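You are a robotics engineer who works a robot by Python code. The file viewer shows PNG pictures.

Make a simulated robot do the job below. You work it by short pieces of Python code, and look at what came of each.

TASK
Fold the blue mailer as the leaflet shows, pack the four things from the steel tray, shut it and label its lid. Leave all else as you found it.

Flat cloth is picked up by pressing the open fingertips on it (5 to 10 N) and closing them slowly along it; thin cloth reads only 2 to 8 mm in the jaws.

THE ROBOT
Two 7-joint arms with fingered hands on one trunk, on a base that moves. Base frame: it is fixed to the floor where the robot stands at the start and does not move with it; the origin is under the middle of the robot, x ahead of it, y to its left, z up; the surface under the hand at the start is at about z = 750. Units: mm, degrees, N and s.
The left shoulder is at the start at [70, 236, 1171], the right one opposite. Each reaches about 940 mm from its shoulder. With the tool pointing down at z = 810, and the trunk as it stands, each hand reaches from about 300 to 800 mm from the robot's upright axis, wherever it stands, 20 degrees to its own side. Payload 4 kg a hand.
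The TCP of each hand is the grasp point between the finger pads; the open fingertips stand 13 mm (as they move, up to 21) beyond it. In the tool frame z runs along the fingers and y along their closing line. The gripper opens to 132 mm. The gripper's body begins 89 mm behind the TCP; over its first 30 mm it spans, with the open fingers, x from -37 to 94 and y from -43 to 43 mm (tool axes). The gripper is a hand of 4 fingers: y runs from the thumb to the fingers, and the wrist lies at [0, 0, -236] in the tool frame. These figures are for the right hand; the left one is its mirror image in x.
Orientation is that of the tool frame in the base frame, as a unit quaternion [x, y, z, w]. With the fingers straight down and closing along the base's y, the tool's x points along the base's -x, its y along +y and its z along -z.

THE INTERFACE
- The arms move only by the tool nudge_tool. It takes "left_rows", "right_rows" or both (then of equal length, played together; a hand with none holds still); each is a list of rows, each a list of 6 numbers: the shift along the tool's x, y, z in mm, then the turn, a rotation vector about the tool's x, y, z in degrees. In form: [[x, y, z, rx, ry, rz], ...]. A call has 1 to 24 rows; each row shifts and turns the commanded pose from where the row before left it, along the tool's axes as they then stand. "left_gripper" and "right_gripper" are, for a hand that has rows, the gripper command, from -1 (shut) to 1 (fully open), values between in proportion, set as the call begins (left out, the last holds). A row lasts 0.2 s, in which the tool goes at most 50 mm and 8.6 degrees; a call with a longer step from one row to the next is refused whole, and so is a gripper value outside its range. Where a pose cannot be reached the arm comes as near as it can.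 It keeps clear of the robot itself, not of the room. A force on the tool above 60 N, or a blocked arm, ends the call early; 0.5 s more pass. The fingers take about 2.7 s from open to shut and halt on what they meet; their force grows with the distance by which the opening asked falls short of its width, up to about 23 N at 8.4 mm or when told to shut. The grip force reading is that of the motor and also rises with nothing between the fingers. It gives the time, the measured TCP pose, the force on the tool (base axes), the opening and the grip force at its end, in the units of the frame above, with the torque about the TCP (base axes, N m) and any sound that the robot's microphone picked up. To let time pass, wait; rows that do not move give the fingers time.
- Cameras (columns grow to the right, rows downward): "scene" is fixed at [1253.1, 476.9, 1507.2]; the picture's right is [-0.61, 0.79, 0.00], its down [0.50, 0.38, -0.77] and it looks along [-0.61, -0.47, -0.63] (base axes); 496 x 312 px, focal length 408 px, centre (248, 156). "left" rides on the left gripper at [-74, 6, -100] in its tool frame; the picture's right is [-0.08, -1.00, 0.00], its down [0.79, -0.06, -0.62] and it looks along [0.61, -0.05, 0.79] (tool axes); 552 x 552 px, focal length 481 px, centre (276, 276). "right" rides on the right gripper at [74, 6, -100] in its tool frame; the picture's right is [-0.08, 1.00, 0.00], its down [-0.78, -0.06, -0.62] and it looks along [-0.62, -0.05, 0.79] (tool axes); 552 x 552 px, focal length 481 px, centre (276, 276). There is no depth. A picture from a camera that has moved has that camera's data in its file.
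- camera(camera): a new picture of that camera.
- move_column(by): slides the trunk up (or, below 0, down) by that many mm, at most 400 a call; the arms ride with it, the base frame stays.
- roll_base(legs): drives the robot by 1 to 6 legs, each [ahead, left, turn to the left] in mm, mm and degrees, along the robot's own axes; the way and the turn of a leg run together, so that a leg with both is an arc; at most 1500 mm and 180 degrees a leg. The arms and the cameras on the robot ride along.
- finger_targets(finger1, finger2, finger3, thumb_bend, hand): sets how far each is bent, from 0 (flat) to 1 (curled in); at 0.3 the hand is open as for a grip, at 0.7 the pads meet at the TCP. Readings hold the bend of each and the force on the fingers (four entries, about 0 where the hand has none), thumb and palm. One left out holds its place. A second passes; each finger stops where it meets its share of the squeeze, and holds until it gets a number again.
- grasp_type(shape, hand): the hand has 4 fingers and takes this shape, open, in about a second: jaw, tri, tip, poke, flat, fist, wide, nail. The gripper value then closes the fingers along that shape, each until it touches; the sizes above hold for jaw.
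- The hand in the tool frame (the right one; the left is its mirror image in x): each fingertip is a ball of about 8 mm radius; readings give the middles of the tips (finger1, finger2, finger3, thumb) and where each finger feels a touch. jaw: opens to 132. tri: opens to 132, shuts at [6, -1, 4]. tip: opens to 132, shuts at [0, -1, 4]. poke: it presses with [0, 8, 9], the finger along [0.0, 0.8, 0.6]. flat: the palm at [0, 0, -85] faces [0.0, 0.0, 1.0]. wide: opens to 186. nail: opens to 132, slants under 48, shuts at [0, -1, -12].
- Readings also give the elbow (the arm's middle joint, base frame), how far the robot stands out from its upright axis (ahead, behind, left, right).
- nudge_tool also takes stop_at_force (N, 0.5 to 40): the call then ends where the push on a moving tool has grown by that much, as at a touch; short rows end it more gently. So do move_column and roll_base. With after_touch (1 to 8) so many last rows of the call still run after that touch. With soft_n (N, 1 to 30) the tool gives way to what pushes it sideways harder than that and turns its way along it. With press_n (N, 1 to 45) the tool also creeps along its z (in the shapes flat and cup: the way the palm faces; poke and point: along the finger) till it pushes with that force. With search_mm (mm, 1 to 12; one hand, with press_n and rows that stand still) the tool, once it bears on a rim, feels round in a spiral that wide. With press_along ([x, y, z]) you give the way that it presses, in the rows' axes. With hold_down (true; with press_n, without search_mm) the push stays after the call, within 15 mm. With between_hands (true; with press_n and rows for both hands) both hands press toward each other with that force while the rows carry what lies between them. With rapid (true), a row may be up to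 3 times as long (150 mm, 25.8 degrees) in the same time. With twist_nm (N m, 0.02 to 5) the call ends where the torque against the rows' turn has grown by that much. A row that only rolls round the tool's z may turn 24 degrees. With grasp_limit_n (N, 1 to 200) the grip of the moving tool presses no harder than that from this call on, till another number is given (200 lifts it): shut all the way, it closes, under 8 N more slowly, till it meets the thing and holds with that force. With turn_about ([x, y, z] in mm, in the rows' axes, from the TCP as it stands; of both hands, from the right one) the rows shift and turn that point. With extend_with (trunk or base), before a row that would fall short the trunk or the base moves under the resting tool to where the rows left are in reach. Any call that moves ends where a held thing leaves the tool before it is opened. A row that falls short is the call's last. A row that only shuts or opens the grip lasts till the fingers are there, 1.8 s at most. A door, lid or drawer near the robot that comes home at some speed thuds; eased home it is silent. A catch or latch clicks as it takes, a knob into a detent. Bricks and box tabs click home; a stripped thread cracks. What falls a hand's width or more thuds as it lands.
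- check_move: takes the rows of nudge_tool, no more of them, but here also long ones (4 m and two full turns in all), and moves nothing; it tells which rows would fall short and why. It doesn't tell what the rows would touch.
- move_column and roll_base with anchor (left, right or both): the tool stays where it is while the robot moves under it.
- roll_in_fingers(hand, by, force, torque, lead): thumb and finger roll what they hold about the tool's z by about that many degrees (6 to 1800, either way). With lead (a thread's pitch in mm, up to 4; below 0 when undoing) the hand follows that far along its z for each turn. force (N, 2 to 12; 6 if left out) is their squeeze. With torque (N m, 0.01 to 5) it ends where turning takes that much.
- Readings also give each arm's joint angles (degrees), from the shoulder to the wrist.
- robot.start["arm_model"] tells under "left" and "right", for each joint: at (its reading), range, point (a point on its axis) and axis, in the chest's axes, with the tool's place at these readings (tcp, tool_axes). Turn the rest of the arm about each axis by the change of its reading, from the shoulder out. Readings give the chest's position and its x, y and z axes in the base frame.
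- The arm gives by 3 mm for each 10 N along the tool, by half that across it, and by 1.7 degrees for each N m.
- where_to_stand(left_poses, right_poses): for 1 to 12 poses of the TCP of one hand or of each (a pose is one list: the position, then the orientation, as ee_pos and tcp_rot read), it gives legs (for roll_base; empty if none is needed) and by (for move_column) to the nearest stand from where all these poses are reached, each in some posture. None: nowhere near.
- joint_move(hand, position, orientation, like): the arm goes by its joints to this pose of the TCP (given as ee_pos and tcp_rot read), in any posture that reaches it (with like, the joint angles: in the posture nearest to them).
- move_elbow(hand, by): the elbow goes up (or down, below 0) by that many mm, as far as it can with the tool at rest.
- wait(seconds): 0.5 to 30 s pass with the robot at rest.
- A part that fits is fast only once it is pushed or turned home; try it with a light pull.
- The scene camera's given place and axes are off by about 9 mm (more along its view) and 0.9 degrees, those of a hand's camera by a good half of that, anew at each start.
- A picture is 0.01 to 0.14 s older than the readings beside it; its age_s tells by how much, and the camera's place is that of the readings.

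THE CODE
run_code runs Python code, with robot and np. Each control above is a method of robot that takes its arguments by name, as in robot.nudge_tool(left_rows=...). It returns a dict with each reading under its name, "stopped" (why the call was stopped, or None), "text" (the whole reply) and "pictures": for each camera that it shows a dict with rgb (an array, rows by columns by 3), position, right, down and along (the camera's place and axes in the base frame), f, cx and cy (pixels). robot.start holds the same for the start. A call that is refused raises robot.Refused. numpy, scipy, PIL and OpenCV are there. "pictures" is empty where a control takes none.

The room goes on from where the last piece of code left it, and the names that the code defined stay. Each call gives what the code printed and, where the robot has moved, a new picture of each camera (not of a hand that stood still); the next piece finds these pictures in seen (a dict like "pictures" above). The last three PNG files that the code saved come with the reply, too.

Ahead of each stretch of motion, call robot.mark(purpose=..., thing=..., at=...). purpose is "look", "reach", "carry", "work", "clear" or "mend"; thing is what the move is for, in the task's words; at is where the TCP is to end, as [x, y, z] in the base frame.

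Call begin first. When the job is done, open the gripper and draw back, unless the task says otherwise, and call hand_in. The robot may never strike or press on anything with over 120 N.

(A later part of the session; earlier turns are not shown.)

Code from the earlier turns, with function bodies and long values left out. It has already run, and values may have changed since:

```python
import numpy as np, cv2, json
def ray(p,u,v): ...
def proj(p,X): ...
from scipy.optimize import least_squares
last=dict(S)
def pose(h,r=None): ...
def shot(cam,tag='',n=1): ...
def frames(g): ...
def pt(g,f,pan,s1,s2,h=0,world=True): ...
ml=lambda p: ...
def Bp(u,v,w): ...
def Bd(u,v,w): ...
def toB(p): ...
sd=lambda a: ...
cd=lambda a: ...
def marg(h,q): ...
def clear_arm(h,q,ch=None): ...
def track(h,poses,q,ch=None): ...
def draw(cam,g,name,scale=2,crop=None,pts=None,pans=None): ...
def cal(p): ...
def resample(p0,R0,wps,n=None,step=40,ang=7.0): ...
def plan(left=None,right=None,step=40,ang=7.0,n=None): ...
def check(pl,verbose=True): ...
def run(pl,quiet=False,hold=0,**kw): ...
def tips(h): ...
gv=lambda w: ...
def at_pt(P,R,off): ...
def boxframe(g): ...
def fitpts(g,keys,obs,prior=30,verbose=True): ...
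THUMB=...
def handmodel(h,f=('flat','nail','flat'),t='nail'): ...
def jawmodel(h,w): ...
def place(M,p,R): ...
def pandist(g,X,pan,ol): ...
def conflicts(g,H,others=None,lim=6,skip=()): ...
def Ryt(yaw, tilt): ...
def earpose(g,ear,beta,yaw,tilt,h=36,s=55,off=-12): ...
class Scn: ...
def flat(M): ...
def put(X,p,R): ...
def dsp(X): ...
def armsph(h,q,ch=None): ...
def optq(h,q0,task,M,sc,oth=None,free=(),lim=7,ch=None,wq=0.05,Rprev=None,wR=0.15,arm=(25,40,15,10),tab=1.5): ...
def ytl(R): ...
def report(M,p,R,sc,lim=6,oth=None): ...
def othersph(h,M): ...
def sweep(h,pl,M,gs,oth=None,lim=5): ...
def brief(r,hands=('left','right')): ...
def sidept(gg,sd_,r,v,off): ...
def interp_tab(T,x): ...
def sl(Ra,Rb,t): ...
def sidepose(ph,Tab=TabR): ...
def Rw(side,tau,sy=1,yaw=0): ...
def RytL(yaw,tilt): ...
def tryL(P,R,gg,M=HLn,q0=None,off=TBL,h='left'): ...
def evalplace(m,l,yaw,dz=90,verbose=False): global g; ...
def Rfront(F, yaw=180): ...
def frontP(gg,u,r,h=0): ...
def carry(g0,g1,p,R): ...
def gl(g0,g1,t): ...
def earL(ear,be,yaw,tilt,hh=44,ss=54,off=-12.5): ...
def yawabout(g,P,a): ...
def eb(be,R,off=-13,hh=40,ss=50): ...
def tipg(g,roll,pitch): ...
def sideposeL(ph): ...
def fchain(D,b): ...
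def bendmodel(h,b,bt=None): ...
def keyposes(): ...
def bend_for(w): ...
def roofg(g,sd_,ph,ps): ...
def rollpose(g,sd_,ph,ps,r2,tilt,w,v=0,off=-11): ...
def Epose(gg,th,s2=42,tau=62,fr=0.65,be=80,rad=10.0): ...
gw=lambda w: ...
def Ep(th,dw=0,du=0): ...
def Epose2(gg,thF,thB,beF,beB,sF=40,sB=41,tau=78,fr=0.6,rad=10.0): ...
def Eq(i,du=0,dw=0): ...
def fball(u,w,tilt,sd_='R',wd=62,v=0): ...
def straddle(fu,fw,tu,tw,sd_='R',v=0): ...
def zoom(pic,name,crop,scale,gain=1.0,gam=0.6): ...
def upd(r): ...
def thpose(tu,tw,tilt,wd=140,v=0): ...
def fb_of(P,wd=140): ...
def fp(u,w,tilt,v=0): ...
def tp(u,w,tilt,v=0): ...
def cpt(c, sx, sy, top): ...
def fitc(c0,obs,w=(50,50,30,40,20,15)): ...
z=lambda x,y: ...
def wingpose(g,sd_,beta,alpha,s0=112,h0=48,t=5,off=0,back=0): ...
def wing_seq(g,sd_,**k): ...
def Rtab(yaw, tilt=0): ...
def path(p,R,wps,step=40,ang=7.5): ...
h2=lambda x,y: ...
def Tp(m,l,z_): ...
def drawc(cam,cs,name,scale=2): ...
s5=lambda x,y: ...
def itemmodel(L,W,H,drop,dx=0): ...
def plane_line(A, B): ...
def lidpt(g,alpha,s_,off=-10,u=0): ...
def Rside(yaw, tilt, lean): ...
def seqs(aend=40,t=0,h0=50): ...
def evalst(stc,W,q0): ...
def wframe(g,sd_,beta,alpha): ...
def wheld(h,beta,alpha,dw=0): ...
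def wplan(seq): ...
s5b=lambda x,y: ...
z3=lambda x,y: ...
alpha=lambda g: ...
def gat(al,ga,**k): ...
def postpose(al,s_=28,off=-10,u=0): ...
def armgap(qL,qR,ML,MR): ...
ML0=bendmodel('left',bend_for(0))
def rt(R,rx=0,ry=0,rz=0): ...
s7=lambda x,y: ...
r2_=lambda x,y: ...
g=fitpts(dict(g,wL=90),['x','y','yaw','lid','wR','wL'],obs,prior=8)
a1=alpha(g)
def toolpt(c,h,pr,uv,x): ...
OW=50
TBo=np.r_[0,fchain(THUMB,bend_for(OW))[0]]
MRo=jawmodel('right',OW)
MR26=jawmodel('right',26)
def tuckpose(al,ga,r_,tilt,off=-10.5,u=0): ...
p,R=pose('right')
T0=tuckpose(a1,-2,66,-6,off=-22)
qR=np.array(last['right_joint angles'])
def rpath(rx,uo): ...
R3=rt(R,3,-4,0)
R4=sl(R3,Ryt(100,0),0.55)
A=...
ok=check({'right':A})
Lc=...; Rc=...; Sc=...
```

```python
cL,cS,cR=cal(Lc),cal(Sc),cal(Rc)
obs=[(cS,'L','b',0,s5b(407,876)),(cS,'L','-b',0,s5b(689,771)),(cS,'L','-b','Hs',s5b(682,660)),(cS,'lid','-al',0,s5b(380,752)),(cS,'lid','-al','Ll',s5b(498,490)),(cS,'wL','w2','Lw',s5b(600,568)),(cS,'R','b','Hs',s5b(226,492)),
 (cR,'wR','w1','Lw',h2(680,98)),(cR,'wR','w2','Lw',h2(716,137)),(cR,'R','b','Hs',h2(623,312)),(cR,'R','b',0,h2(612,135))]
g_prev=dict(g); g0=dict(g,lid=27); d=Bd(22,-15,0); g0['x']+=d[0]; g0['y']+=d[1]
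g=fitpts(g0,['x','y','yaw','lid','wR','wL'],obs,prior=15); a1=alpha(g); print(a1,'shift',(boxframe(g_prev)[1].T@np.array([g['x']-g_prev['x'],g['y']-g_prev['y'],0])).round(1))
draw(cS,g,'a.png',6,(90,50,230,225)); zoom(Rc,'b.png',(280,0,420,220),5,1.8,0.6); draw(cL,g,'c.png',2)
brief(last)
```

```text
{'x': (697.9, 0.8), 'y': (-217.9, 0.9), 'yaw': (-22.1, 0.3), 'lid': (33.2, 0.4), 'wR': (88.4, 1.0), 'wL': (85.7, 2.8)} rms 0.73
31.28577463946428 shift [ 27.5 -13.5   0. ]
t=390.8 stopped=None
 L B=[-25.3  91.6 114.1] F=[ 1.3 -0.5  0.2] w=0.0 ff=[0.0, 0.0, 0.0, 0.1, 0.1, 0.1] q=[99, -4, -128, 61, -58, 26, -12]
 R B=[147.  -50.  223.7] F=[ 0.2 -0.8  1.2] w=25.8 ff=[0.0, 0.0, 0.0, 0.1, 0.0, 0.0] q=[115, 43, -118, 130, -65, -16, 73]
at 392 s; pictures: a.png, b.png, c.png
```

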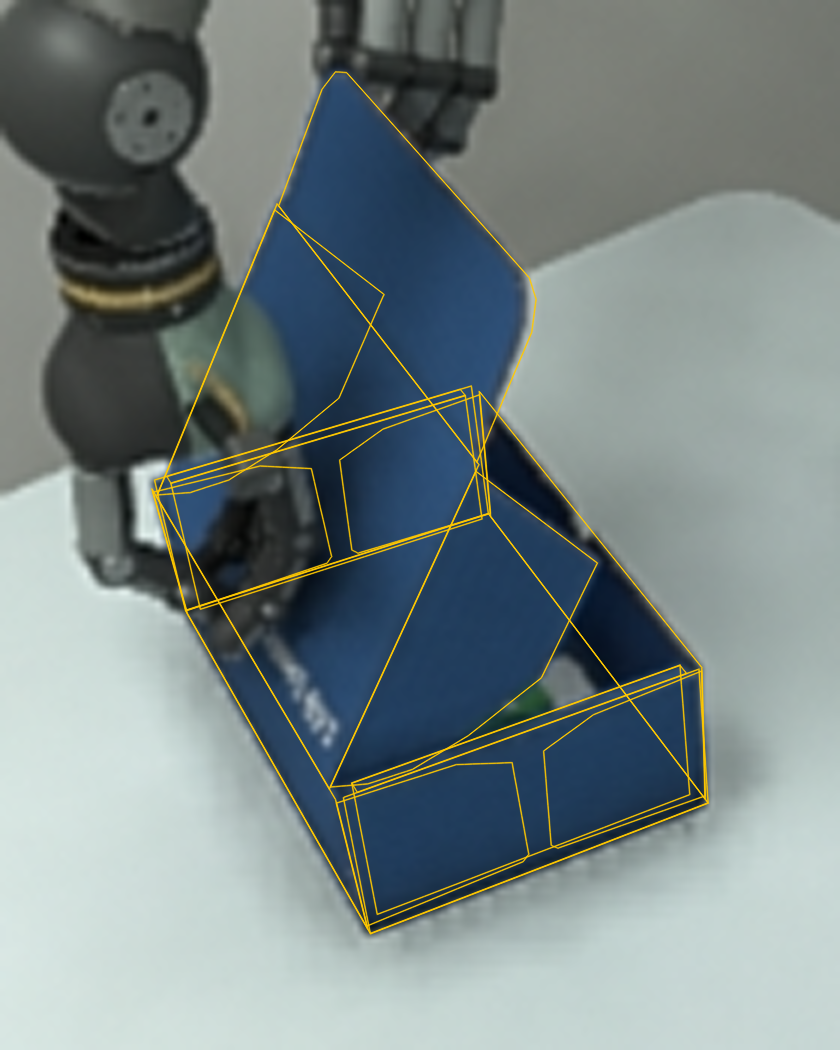

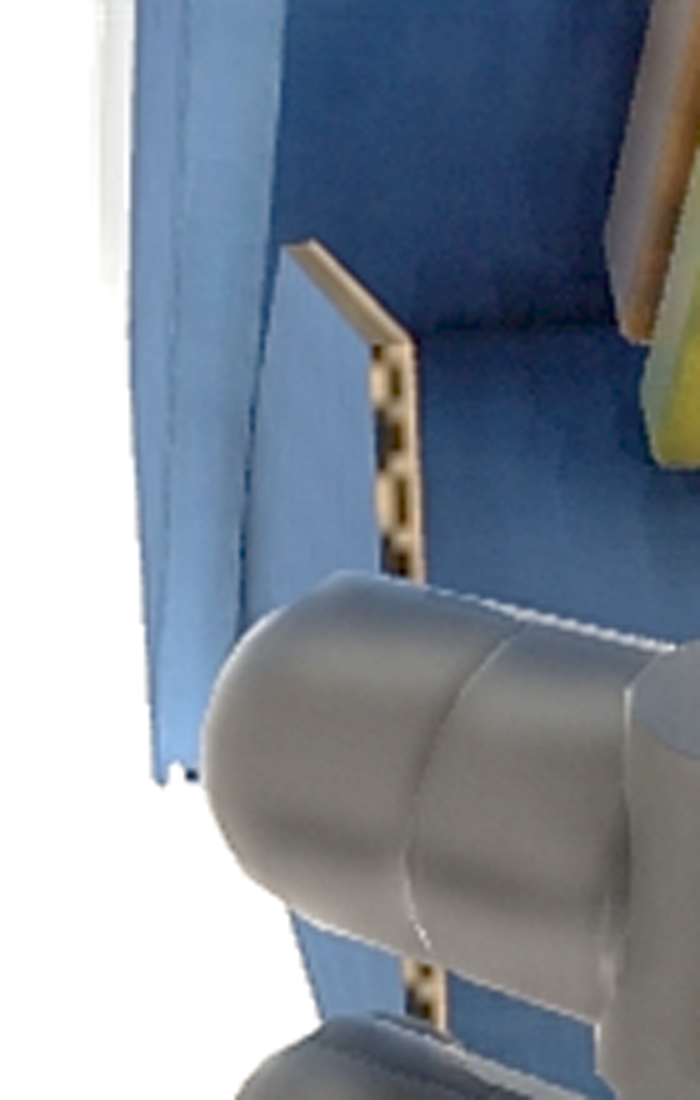

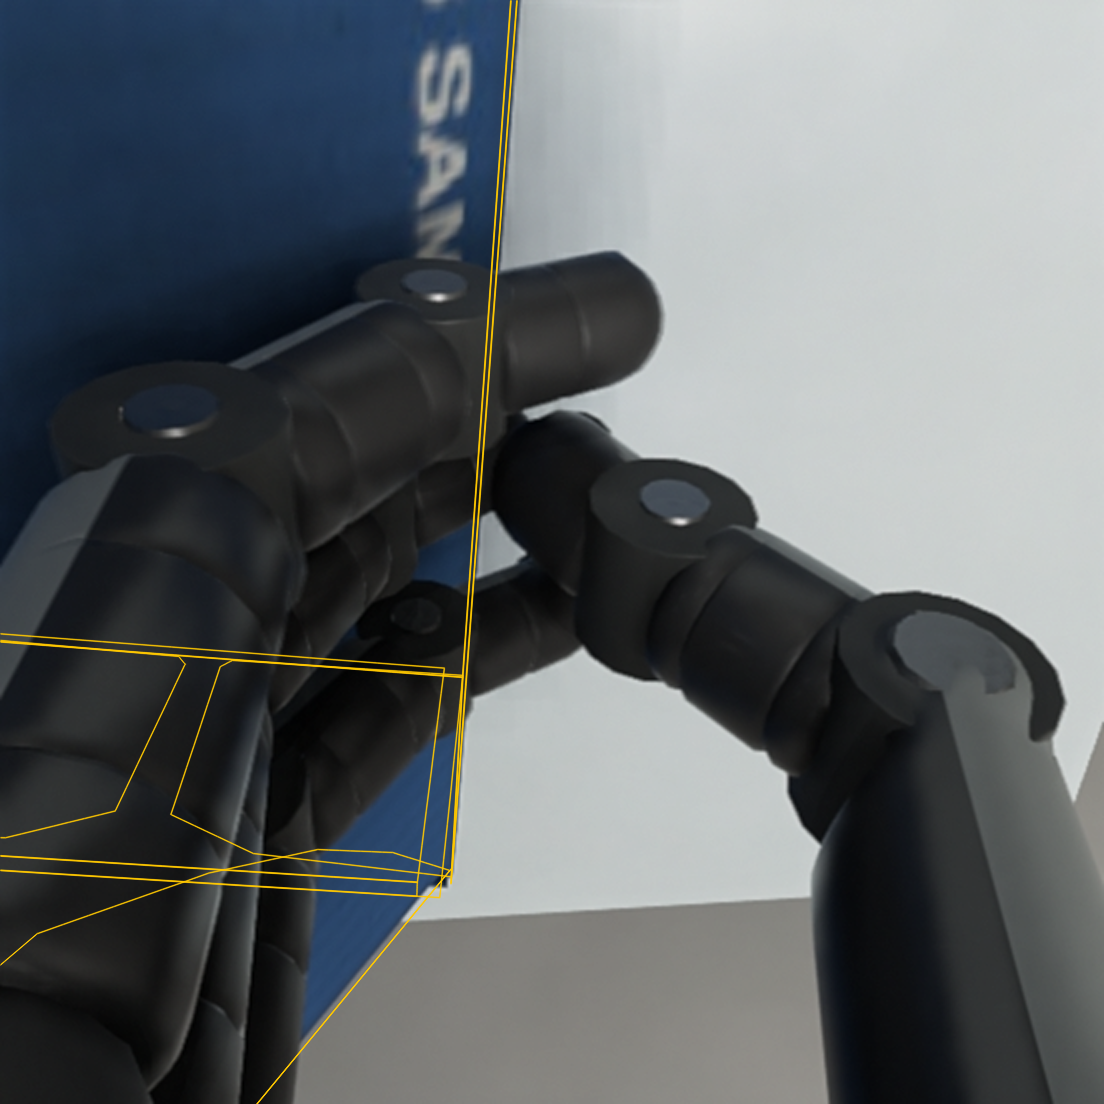

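```python
g['wL']=g['wR']=88
# measured digit shapes (y,z,r)
def thumbsph(w):
    t=w/34.; ball=np.array([-10,3.5])*(1-t)+np.array([-26.7,4.5])*t; dip=np.array([-22,-12.])*(1-t)+np.array([-36,-13.2])*t; pip=np.array([-43.5,-37.])*(1-t)+np.array([-52,-41.])*t
    return [(*ball,9.3),(*dip,11.),(*pip,12.)]
OW=26; TS=thumbsph(OW); TBo=np.r_[0,TS[0][:2]]; MRo=jawmodel('right',OW); print(np.round(TS,1))
pL,RL=pose('left'); print([(RL.T@(t-pL)).round(1).tolist() for t in tips('left')])
LS=[(9.5,6.,9.),(23.5,-9.5,11.),(37,-41,12.)]
def leftpost(al,s_=40,gap=0.5,u=0):
    n=np.array([cd(al),sd(al)]); sup=max(y*n[0]+z_*n[1]+r_ for y,z_,r_ in LS)   # tool y=-v, z=-w
    k=np.array(LS[1][:2]); dk=sup-k@n
    P=lidpt(g,al,s_,-(1+gap+dk),u); return at_pt(P,Ryt(180,0),np.r_[0,k])
tk=toB(pL+RL@np.r_[0,LS[1][:2]]); s_now=-(tk[1]-82)*sd(a1)+(tk[2]-76.3)*cd(a1); print('s now',s_now,toB(leftpost(a1,s_now,0,-25)[0]).round(1),toB(pL).round(1))
def tuckpose(al,ga,r_,tilt,off=-10.3,u=0):
    gg=gat(al,ga); return at_pt(pt(gg,frames(gg),'tuck',u,r_,off),Ryt(180,tilt),TBo)
p,R=pose('right'); print(report(MRo,p,R,Scn(g),15))
T0=tuckpose(a1,-2,65,0,off=-19); qR=np.array(last['right_joint angles']); qL=np.array(last['left_joint angles'])
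wr=[(p+Bd(6,-32,6),sl(R,T0[1],0.06),18),(Bp(140,-92,280),sl(R,T0[1],0.38),30),(Bp(80,-80,315),sl(R,T0[1],0.75),30),(Bp(10,-55,312),T0[1],28),(T0[0],T0[1],12)]
plR=plan(right=wr,step=36,ang=7.8); check(plR); sweep('right',plR,MRo,g,None,10)
Qs,E,C=track('right',plR['right'],qR); print(C[:,0].round().tolist(),[round(armgap(qL,q,ML0,MRo)) for q in Qs])
```

```text
[[-22.8   4.3   9.3]
 [-32.7 -12.9  11. ]
 [-50.  -40.1  12. ]]
[[-22.7, -1.9, 2.0], [0.2, 10.0, 8.0], [22.5, -0.1, 2.1], [-0.2, -0.4, 1.1]]
s now 47.66010941229234 [-25.   91.  113.7] [-25.3  91.6 114.1]
{'f3/tuck': 3}
n 17 | every row is in reach
   right err 0.0 q [ 125.   10. -122.  102.  -59.   29.   -7.] clear wall/stand/disp/table [ 58. 301. 218. 271.]
   15 [  3. -42. 288.] {'th/tuck': 8}
   16 [ -0. -36. 278.] {'th/tuck': 8}
[62.0, 58.0, 58.0, 59.0, 62.0, 67.0, 78.0, 90.0, 104.0, 120.0, 142.0, 168.0, 197.0, 214.0, 218.0, 221.0, 225.0] [136, 150, 151, 153, 157, 161, 157, 150, 139, 128, 105, 78, 53, 38, 34, 28, 22]
at 394 s; pictures: scene
```

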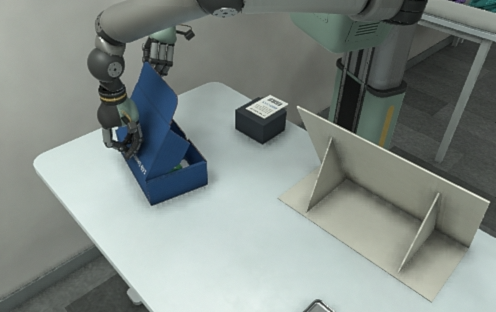

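```python
T0=tuckpose(a1,-2,64,-8,off=-17,u=0)
wr=[(p+Bd(6,-32,6),sl(R,T0[1],0.06),18),(Bp(140,-92,280),sl(R,T0[1],0.38),30),(Bp(80,-80,312),sl(R,T0[1],0.75),30),(Bp(12,-48,306),T0[1],28),(T0[0],T0[1],12)]
plR=plan(right=wr,step=36,ang=7.8); ok=check(plR); sweep('right',plR,MRo,g,None,7)
robot.mark(purpose='reach',thing='tuck flap of the lid',at=T0[0].round().tolist())
if ok:
    r=run(plR); brief(r,['left'])
    Rc=shot('right','t0',2); Sc=shot('scene','t0',3); draw(cal(Rc),g,'a.png',2); draw(cal(Sc),g,'b.png',6,(90,40,230,215))
```

```text
n 16 | every row is in reach
   right err 0.0 q [ 126.   13. -120.  110.  -59.   18.   -2.] clear wall/stand/disp/table [ 59. 290. 218. 271.]
   15 [ -0. -38. 273.] {'th/tuck': 6}
t=400.0 stopped=None
 R B=[  0.3 -38.4 272.2] F=[-0.4  0.4  0.2] w=25.8 ff=[0.0, 0.0, 0.0, 0.1, 0.0, 0.0] q=[120, 16, -113, 110, -66, 15, -4]
  | right joints allow a turn about the tool's z of: [180.0, -60.0]
t=400.0 stopped=None
 L B=[-25.9  91.7 114.1] F=[-0.5 -0.4 -0.4] w=0.0 ff=[0.0, 0.0, 0.0, 0.0, 0.0, 0.1] q=[99, -4, -128, 61, -58, 26, -12]
  | right joints allow a turn about the tool's z of: [180.0, -60.0]
at 400 s; pictures: scene, right, a.png, b.png
```

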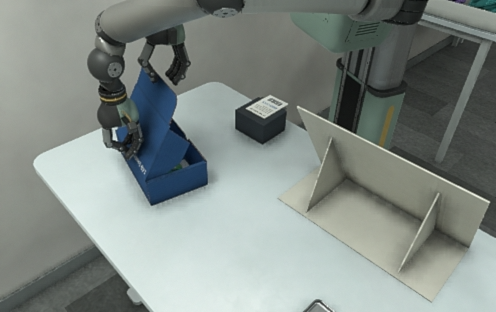

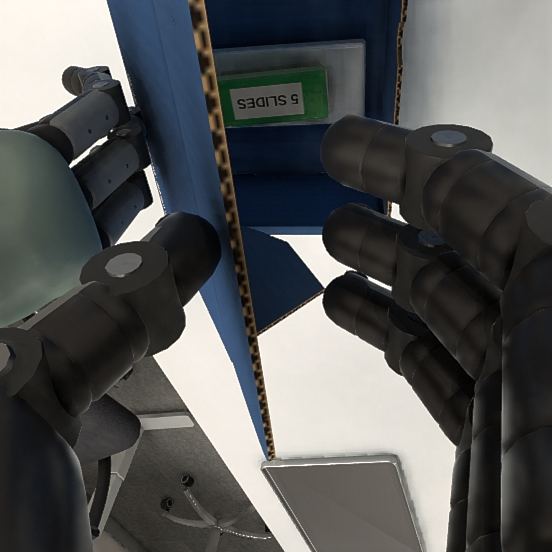

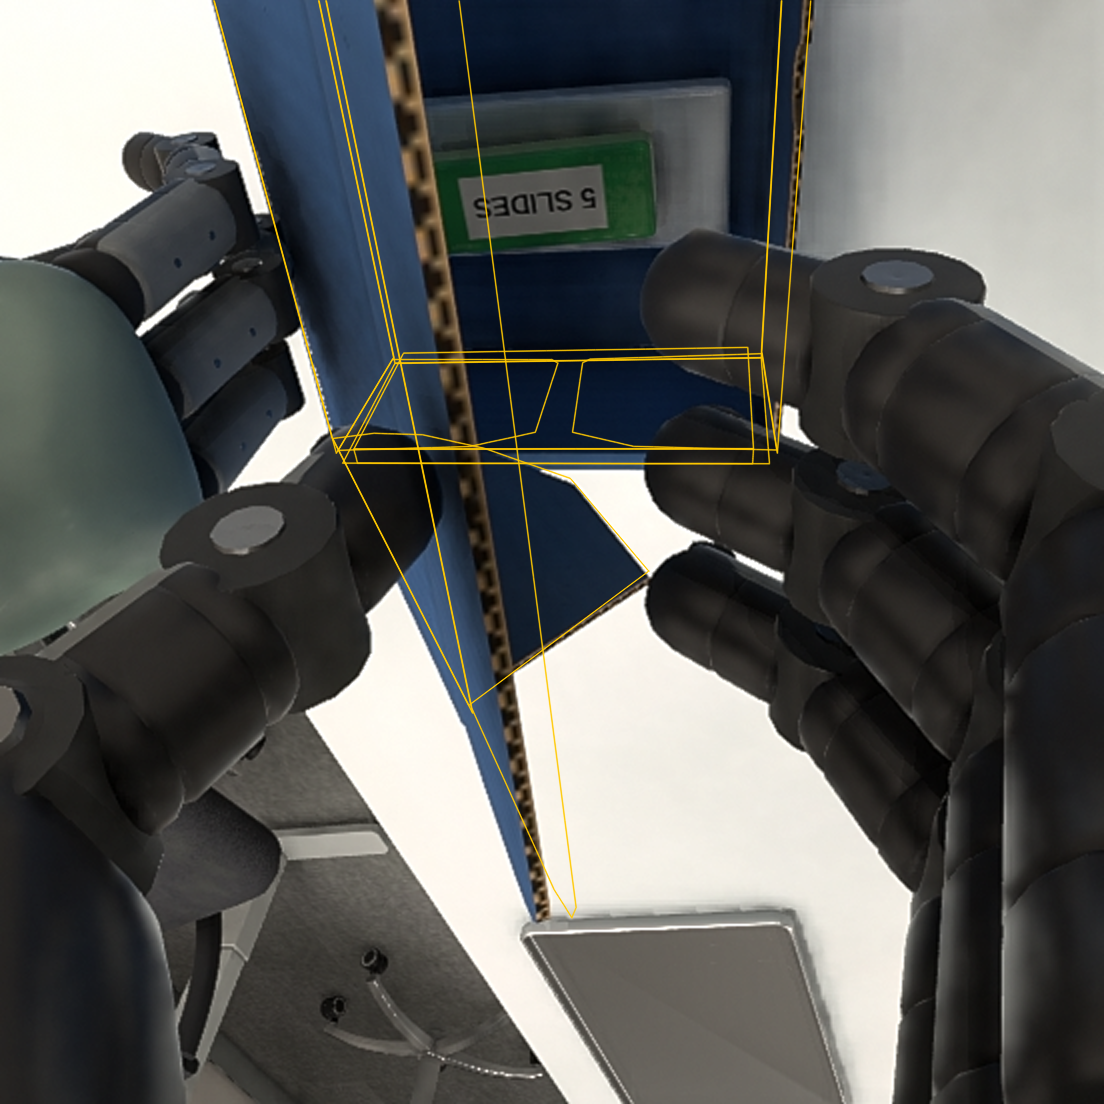

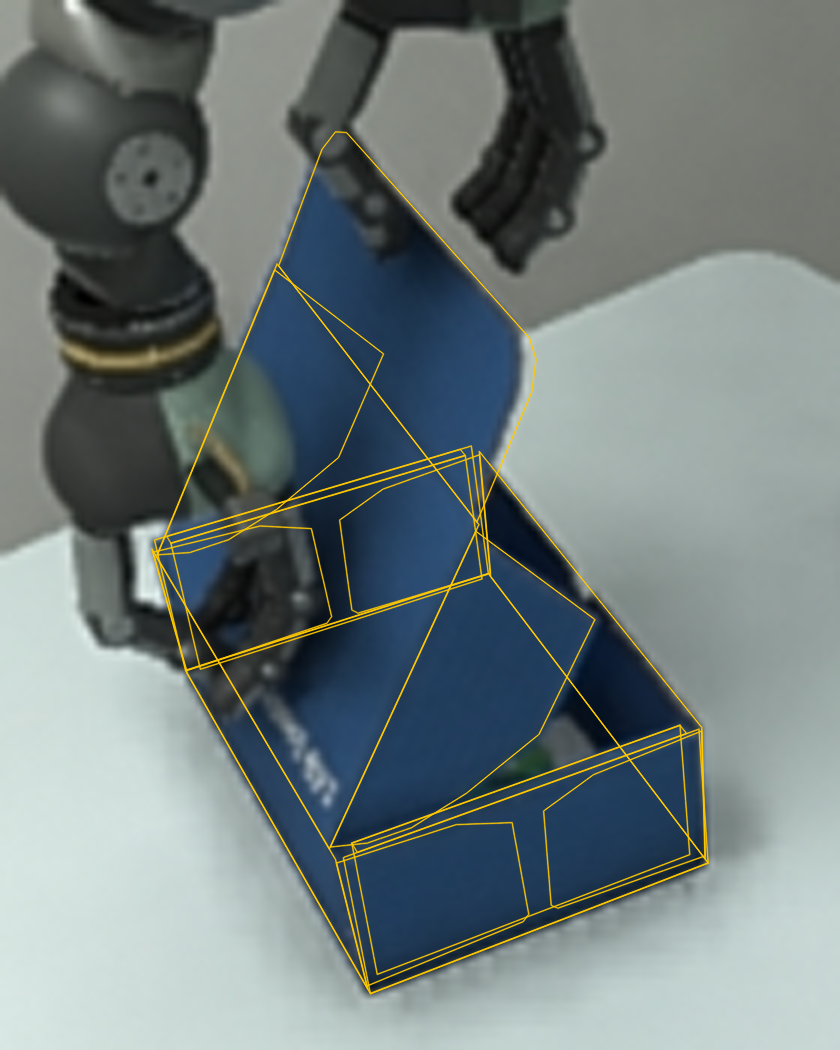

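```python
def fitmix(g,keys,obs,lines=(),prior=15):
    gi=dict(g)
    def rs_(x):
        gg=dict(gi); gg.update(zip(keys,x)); f=frames(gg); out=[]
        for c,pan,e1,e2,uv in obs: out+=list((proj(c,pt(gg,f,pan,eval(str(e1),{},gg),eval(str(e2),{},gg)))-uv)/(2 if c['f']>450 else 0.7))
        for c,pan,e2,uv in lines:
            A_=pt(gg,f,pan,-50,eval(str(e2),{},gg)); B_=pt(gg,f,pan,20,eval(str(e2),{},gg)); n=np.cross(A_-c['position'],B_-c['position']); n/=np.linalg.norm(n); d=ray(c,*uv); d=d/np.linalg.norm(d)
            out.append(n@d*c['f']/(2 if c['f']>450 else 0.7))
        return np.array(out+[(gg[k]-gi[k])/prior for k in keys])
    o=least_squares(rs_,[gi[k] for k in keys],loss='soft_l1'); gg=dict(gi); gg.update(zip(keys,o.x.tolist())); cov=np.linalg.pinv(o.jac.T@o.jac)
    print({k:(round(gg[k],1),round(float(np.sqrt(cov[i,i])),1)) for i,k in enumerate(keys)},'rms',round(float(np.sqrt(np.mean(o.fun**2))),2),'alpha',round(alpha(gg),1)); return gg
cR=cal(Rc)
g=fitmix(g,['lid','tuck'],[(cR,'wL','w2','Lw',h2(650,579)),(cR,'lid','-al','Ll',h2(472,712))],[(cR,'tuck','Lt',h2(392,0)),(cR,'tuck','Lt',h2(543,910))])
a1=alpha(g)
seq=[(a1+1,-7,64.5),(35,-3,65),(39,2,65.5),(43,6.5,66),(46.5,10.5,66.5),(50,14,67)]
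wr=[tuckpose(a,ga,r_,-8+i) for i,(a,ga,r_) in enumerate(seq)]
wl=[leftpost(a,47,1.5,-25+4*i) for i,(a,ga,r_) in enumerate(seq)]
pl={'left':resample(*pose('left'),wl,6),'right':wr}; pl['left']=wl
def dbl(h,ws):
    out=[]; p0,R0=pose(h)
    for p1,R1 in ws: out+=[((p0+p1)/2,sl(R0,R1,0.5)),(p1,R1)]; p0,R0=p1,R1
    return out
pl={'left':dbl('left',wl),'right':dbl('right',wr)}; ok=check(pl)
robot.mark(purpose='work',thing='tuck flap of the lid',at=wr[-1][0].round().tolist())
if ok:
    r=run(pl,hold=2)
    Rc=shot('right','t1',2); Sc=shot('scene','t1',3); gg=gat(50,14); draw(cal(Rc),gg,'a.png',2); draw(cal(Sc),gg,'b.png',6,(90,40,230,215))
```

```text
{'lid': (33.1, 0.4), 'tuck': (-6.6, 1.2)} rms 0.7 alpha 31.2
n 12 | every row is in reach
   left err 0.0 q [  95.   -6. -123.   58.  -63.   22.  -15.] clear wall/stand/disp/table [399. 180. 331. 160.]
   right err 0.0 q [ 120.   14. -119.  121.  -58.   11.    6.] clear wall/stand/disp/table [197. 242. 229. 269.]
t=405.4 stopped=None
 L B=[ -5.8  78.1 109.4] F=[-0.1  0.1  0.2] w=0.0 ff=[0.0, 0.1, 0.1, 0.0, 0.0, 0.1] q=[98, -5, -127, 62, -58, 24, -11]
 R B=[  -0.1 -115.3  220.9] F=[ 0.3 -0.7  2. ] w=26.3 ff=[0.1, 0.0, 0.1, 0.0, 1.5, 0.0] q=[116, 16, -113, 121, -65, 10, 6]
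  | left_mean force: [0.02, -0.38, -0.14]
  | right_mean force: [0.61, -1.16, 1.11]
  | left joints allow a turn about the tool's z of: [170.0, -200.0]
  | right joints allow a turn about the tool's z of: [170.0, -180.0]
at 406 s; pictures: scene, right, left, a.png, b.png
```

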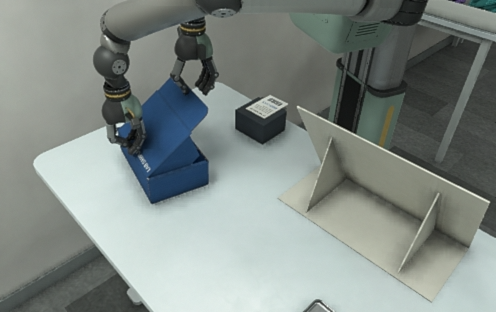

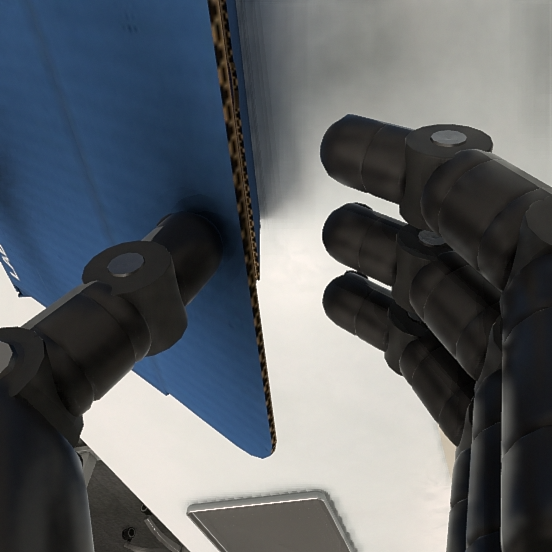

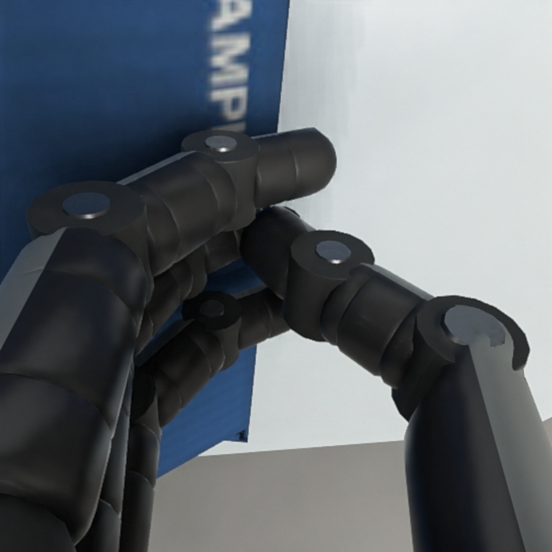

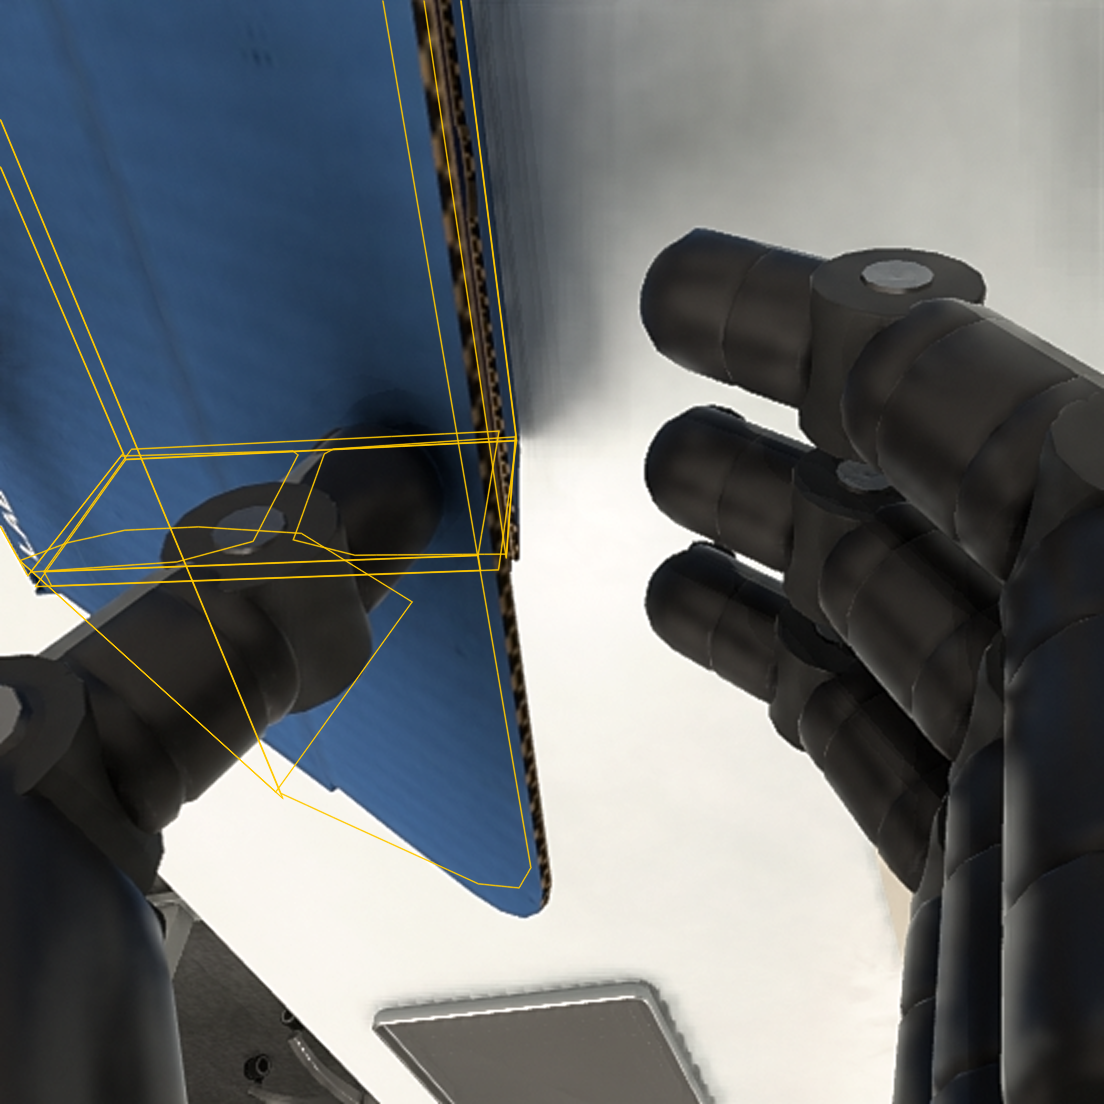

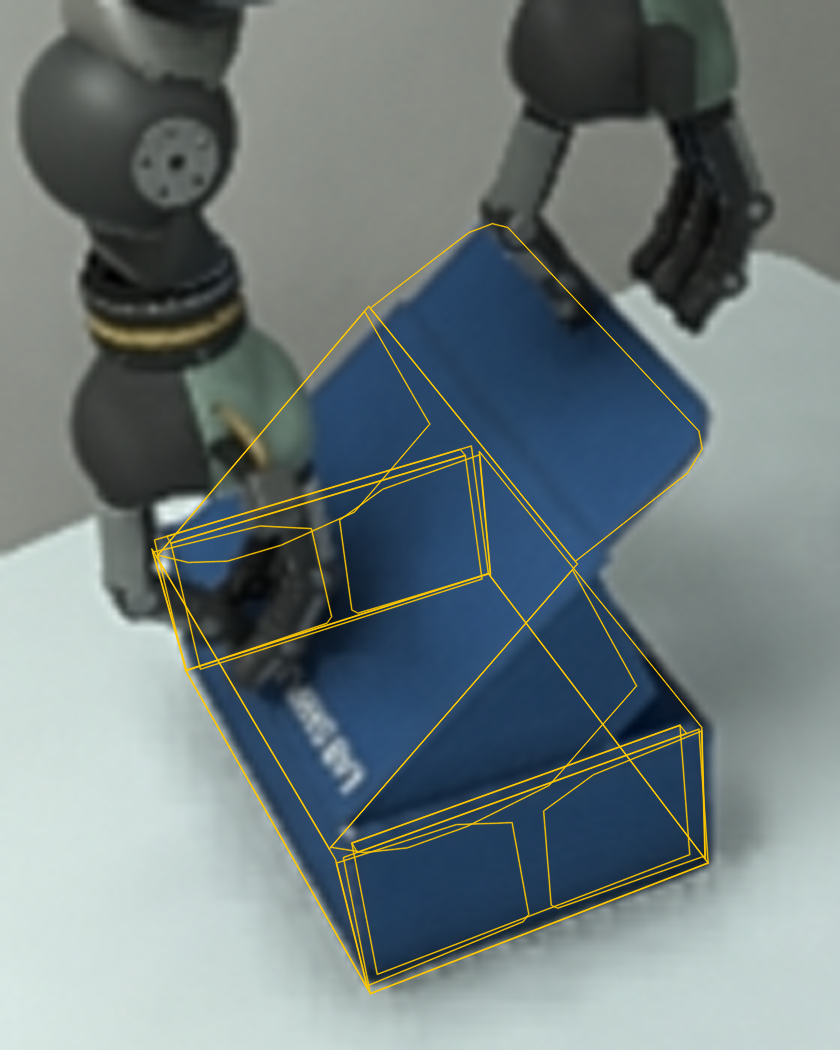

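```python
Lc=shot('left','t1',2); cL,cR,cS=cal(Lc),cal(Rc),cal(Sc)
zoom(Sc,'a.png',(110,70,220,210),8,1.3,0.7)
s6=lambda x,y:(90+x/6,40+y/6)
obs=[(cR,'lid','-al','Ll',h2(333,791)),(cR,'L','-b','Hs',h2(517,560)),(cR,'L','-b',0,h2(519,437)),(cR,'L','b','Hs',h2(38,595)),(cL,'R','b','Hs',(247,442)),
(cS,'L','b',0,s6(370,990)),(cS,'L','-b',0,s6(711,862)),(cS,'L','-b','Hs',s6(707,724)),(cS,'lid','-al',0,s6(347,830)),(cS,'lid','-al','Ll',s6(600,572)),(cS,'lid','al','Ll',s6(405,302)),(cS,'wL','w2','Lw',s6(656,690))]
g2=fitmix(gat(55,0),['x','y','z','yaw','pitch','roll','lid','tuck','B','Lt'],obs,[(cR,'tuck','Lt',h2(424,0)),(cR,'tuck','Lt',h2(543,870)),(cL,'lid','0',(289,0))])
draw(cS,g2,'b.png',6,(90,40,230,215)); draw(cR,g2,'c.png',2)
```

```text
{'x': (696.5, 1.1), 'y': (-216.7, 0.9), 'z': (751.8, 1.2), 'yaw': (-22.6, 0.2), 'pitch': (2.3, 0.8), 'roll': (0.4, 0.5), 'lid': (51.3, 1.0), 'tuck': (-0.4, 9.0), 'B': (89.7, 0.8), 'Lt': (71.7, 12.1)} rms 0.91 alpha 51.0
at 408 s; pictures: a.png, b.png, c.png
```

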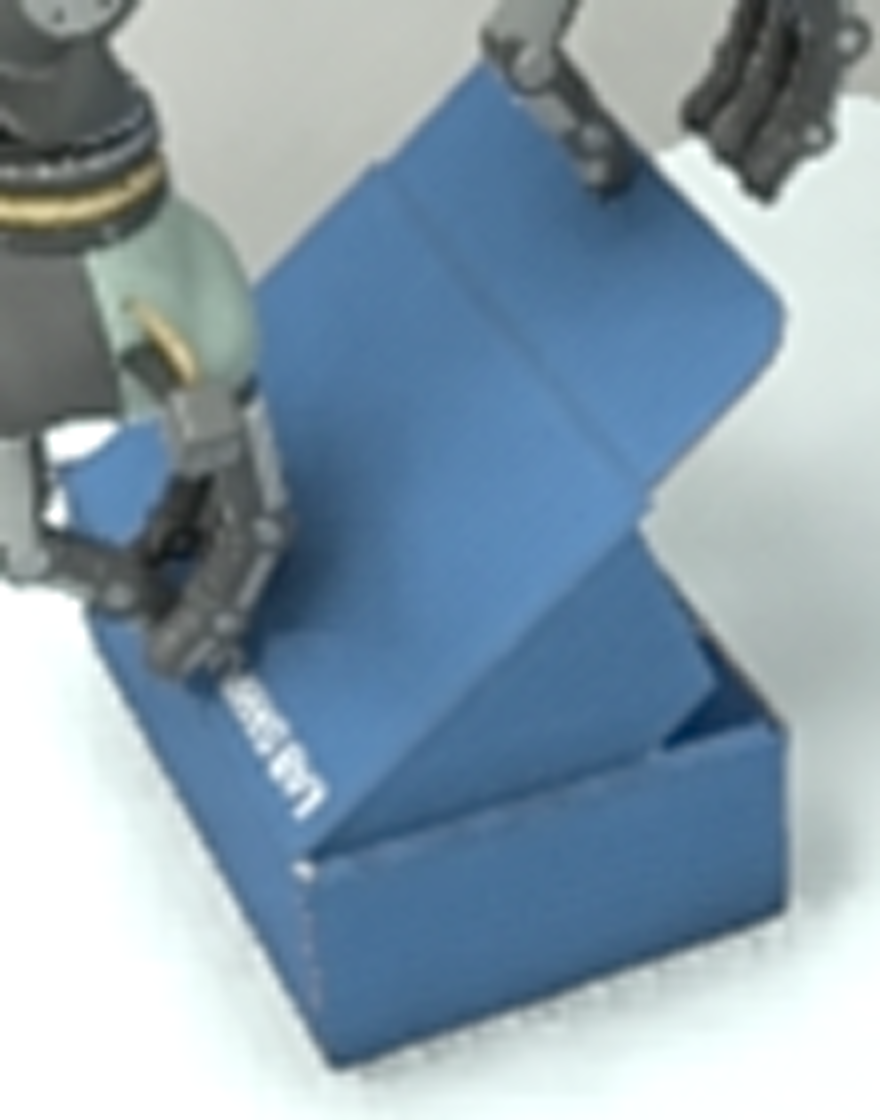

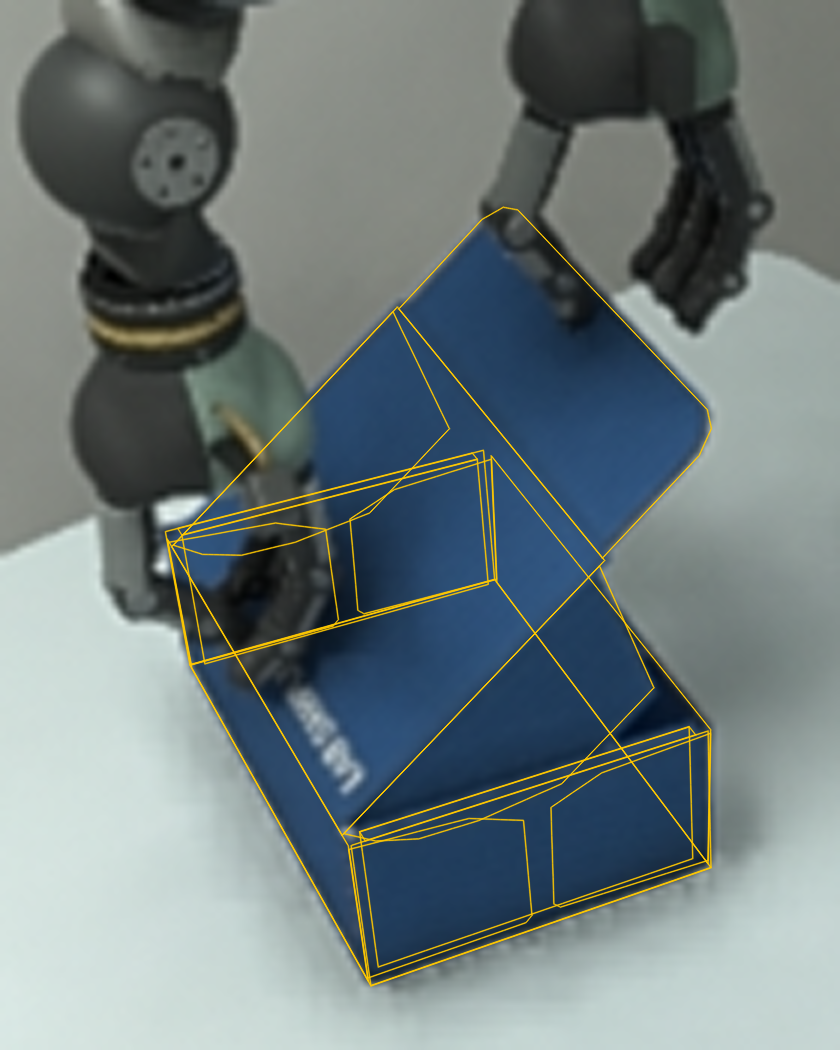

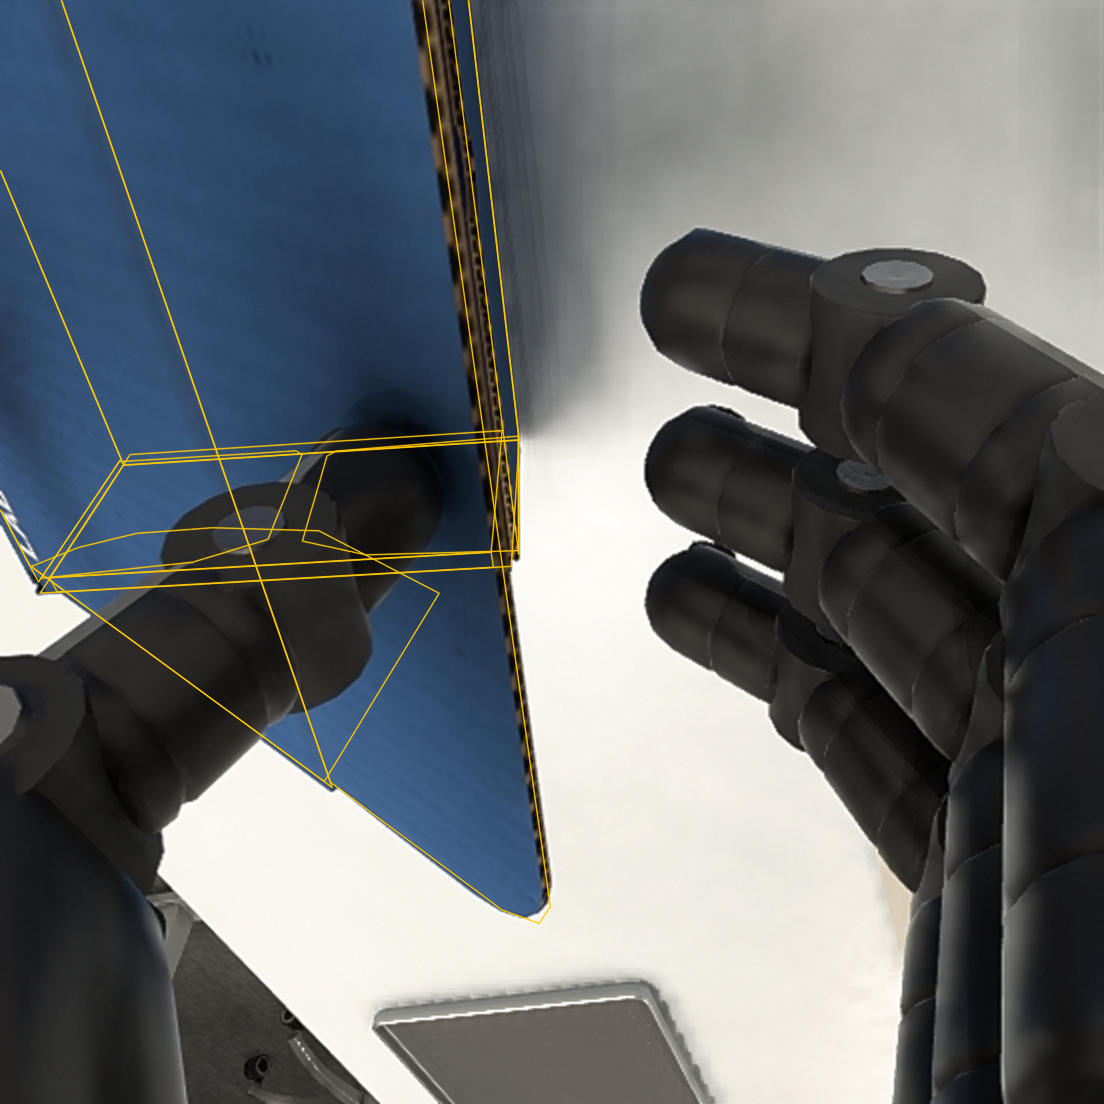

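```python
ln=[(cR,'tuck','Lt',h2(424,0)),(cR,'tuck','Lt',h2(543,870)),(cL,'lid','0',(287,0)),(cR,'lid','Ll',h2(60,20)),(cR,'lid','Ll',h2(200,440))]
g=fitmix(gat(54,0),['x','y','yaw','lid','tuck','B'],obs,ln); a1=alpha(g); ga1=g['tuck']
def tuckco(P,gg):
    o,e1,e2,n=frames(gg)['tuck']; O,Rb=boxframe(gg); d=Rb.T@(P-O)-o; return np.array([d@e1,d@e2,d@n]).round(1)
print('thumb ball in tuck coords',tuckco(tips('right')[3],g), tuckco(pose('right')[0]+pose('right')[1]@TBo,g))
pL,RL=pose('left'); print('left now',toB(pL).round(1),'touch pose',toB(leftpost(a1,47,0,-5)[0]).round(1))
hook=[(a1,ga1,68,-1,-10.2),(a1,ga1,73,1,-10),(a1,ga1,77.5,3,-7.8),(a1,ga1,80.6,5,-4),(a1,ga1,81.8,6.5,0.5),(a1,ga1,81.8,8,5)]
wr=[tuckpose(*a) for a in hook]
for P in wr:
    S3=[tuckco(P[0]+P[1]@np.r_[0,y,z_],g)[1:] for y,z_,r_ in TS]; print([round(float(np.hypot(max(0,s[0]-72),s[1])-r_),1) for s,(y,z_,r_) in zip(S3,TS)],end=' ')
print(); Qs,E,C=track('right',wr,np.array(last['right_joint angles'])); print(Qs[-1].round(),[round(armgap(np.array(last['left_joint angles']),q,ML0,MRo)) for q in Qs])
```

```text
{'x': (694.0, 0.8), 'y': (-217.1, 0.9), 'yaw': (-22.9, 0.2), 'lid': (50.6, 1.1), 'tuck': (2.2, 0.9), 'B': (91.2, 0.8)} rms 1.26 alpha 51.8
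thumb ball in tuck coords [  0.   64.1 -12.2] [  0.4  63.5 -11. ]
left now [ -7.6  81.9 109.4] touch pose [ -5.   72.7 106.4]
[0.9, 18.9, 50.0] [0.7, 18.9, 50.0] [0.2, 17.4, 48.2] [0.2, 14.4, 44.6] [0.5, 10.6, 40.1] [1.7, 6.4, 35.3] 
[ 119.   15. -117.  117.  -60.   24.    3.] [64, 62, 60, 57, 54, 51]
at 408 s; pictures: none, as the robot has not moved
```

```python
hook=[(a1,ga1,68,-1,-11),(a1,ga1,73,1,-10.6),(a1,ga1,77.5,3,-8.2),(a1,ga1,80.6,5,-4.2),(a1,ga1,81.5,6.5,0.5),(a1,ga1,80.8,8,5),(a1,ga1,79.5,8,8.5)]
wr=[tuckpose(*a) for a in hook]; PL=leftpost(a1,47,2.5,-3)
pl={'left':resample(pL,RL,[PL],7),'right':wr}
r=run(pl,hold=2)
Rc=shot('right','t2',2); Sc=shot('scene','t2',3); draw(cal(Rc),g,'a.png',2); draw(cal(Sc),g,'b.png',6,(90,40,230,215)); print({k:v for k,v in r.items() if 'touch' in k})
```

```text
t=412.2 stopped=None
 L B=[ -2.6  72.9 106.4] F=[-0.2 -0.1  0.3] w=0.0 ff=[0.0, 0.2, 0.0, 0.0, 0.0, 0.1] q=[98, -6, -127, 62, -59, 24, -11]
 R B=[  -0.4 -133.7  216.1] F=[1.1 1.5 0.8] w=24.4 ff=[0.0, 0.0, 0.0, 0.0, 1.2, 0.1] q=[114, 16, -114, 116, -64, 22, 2]
  | left_mean force: [-0.23, -0.35, -0.27]
  | right_mean force: [0.8, -0.47, 0.85]
  | left joints allow a turn about the tool's z of: [170.0, -200.0]
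  | right joints allow a turn about the tool's z of: [170.0, -180.0]
{'right_touch': [None, None, None, [-2.5, -20.9, 12.6]]}
at 413 s; pictures: scene, right, left, a.png, b.png
```

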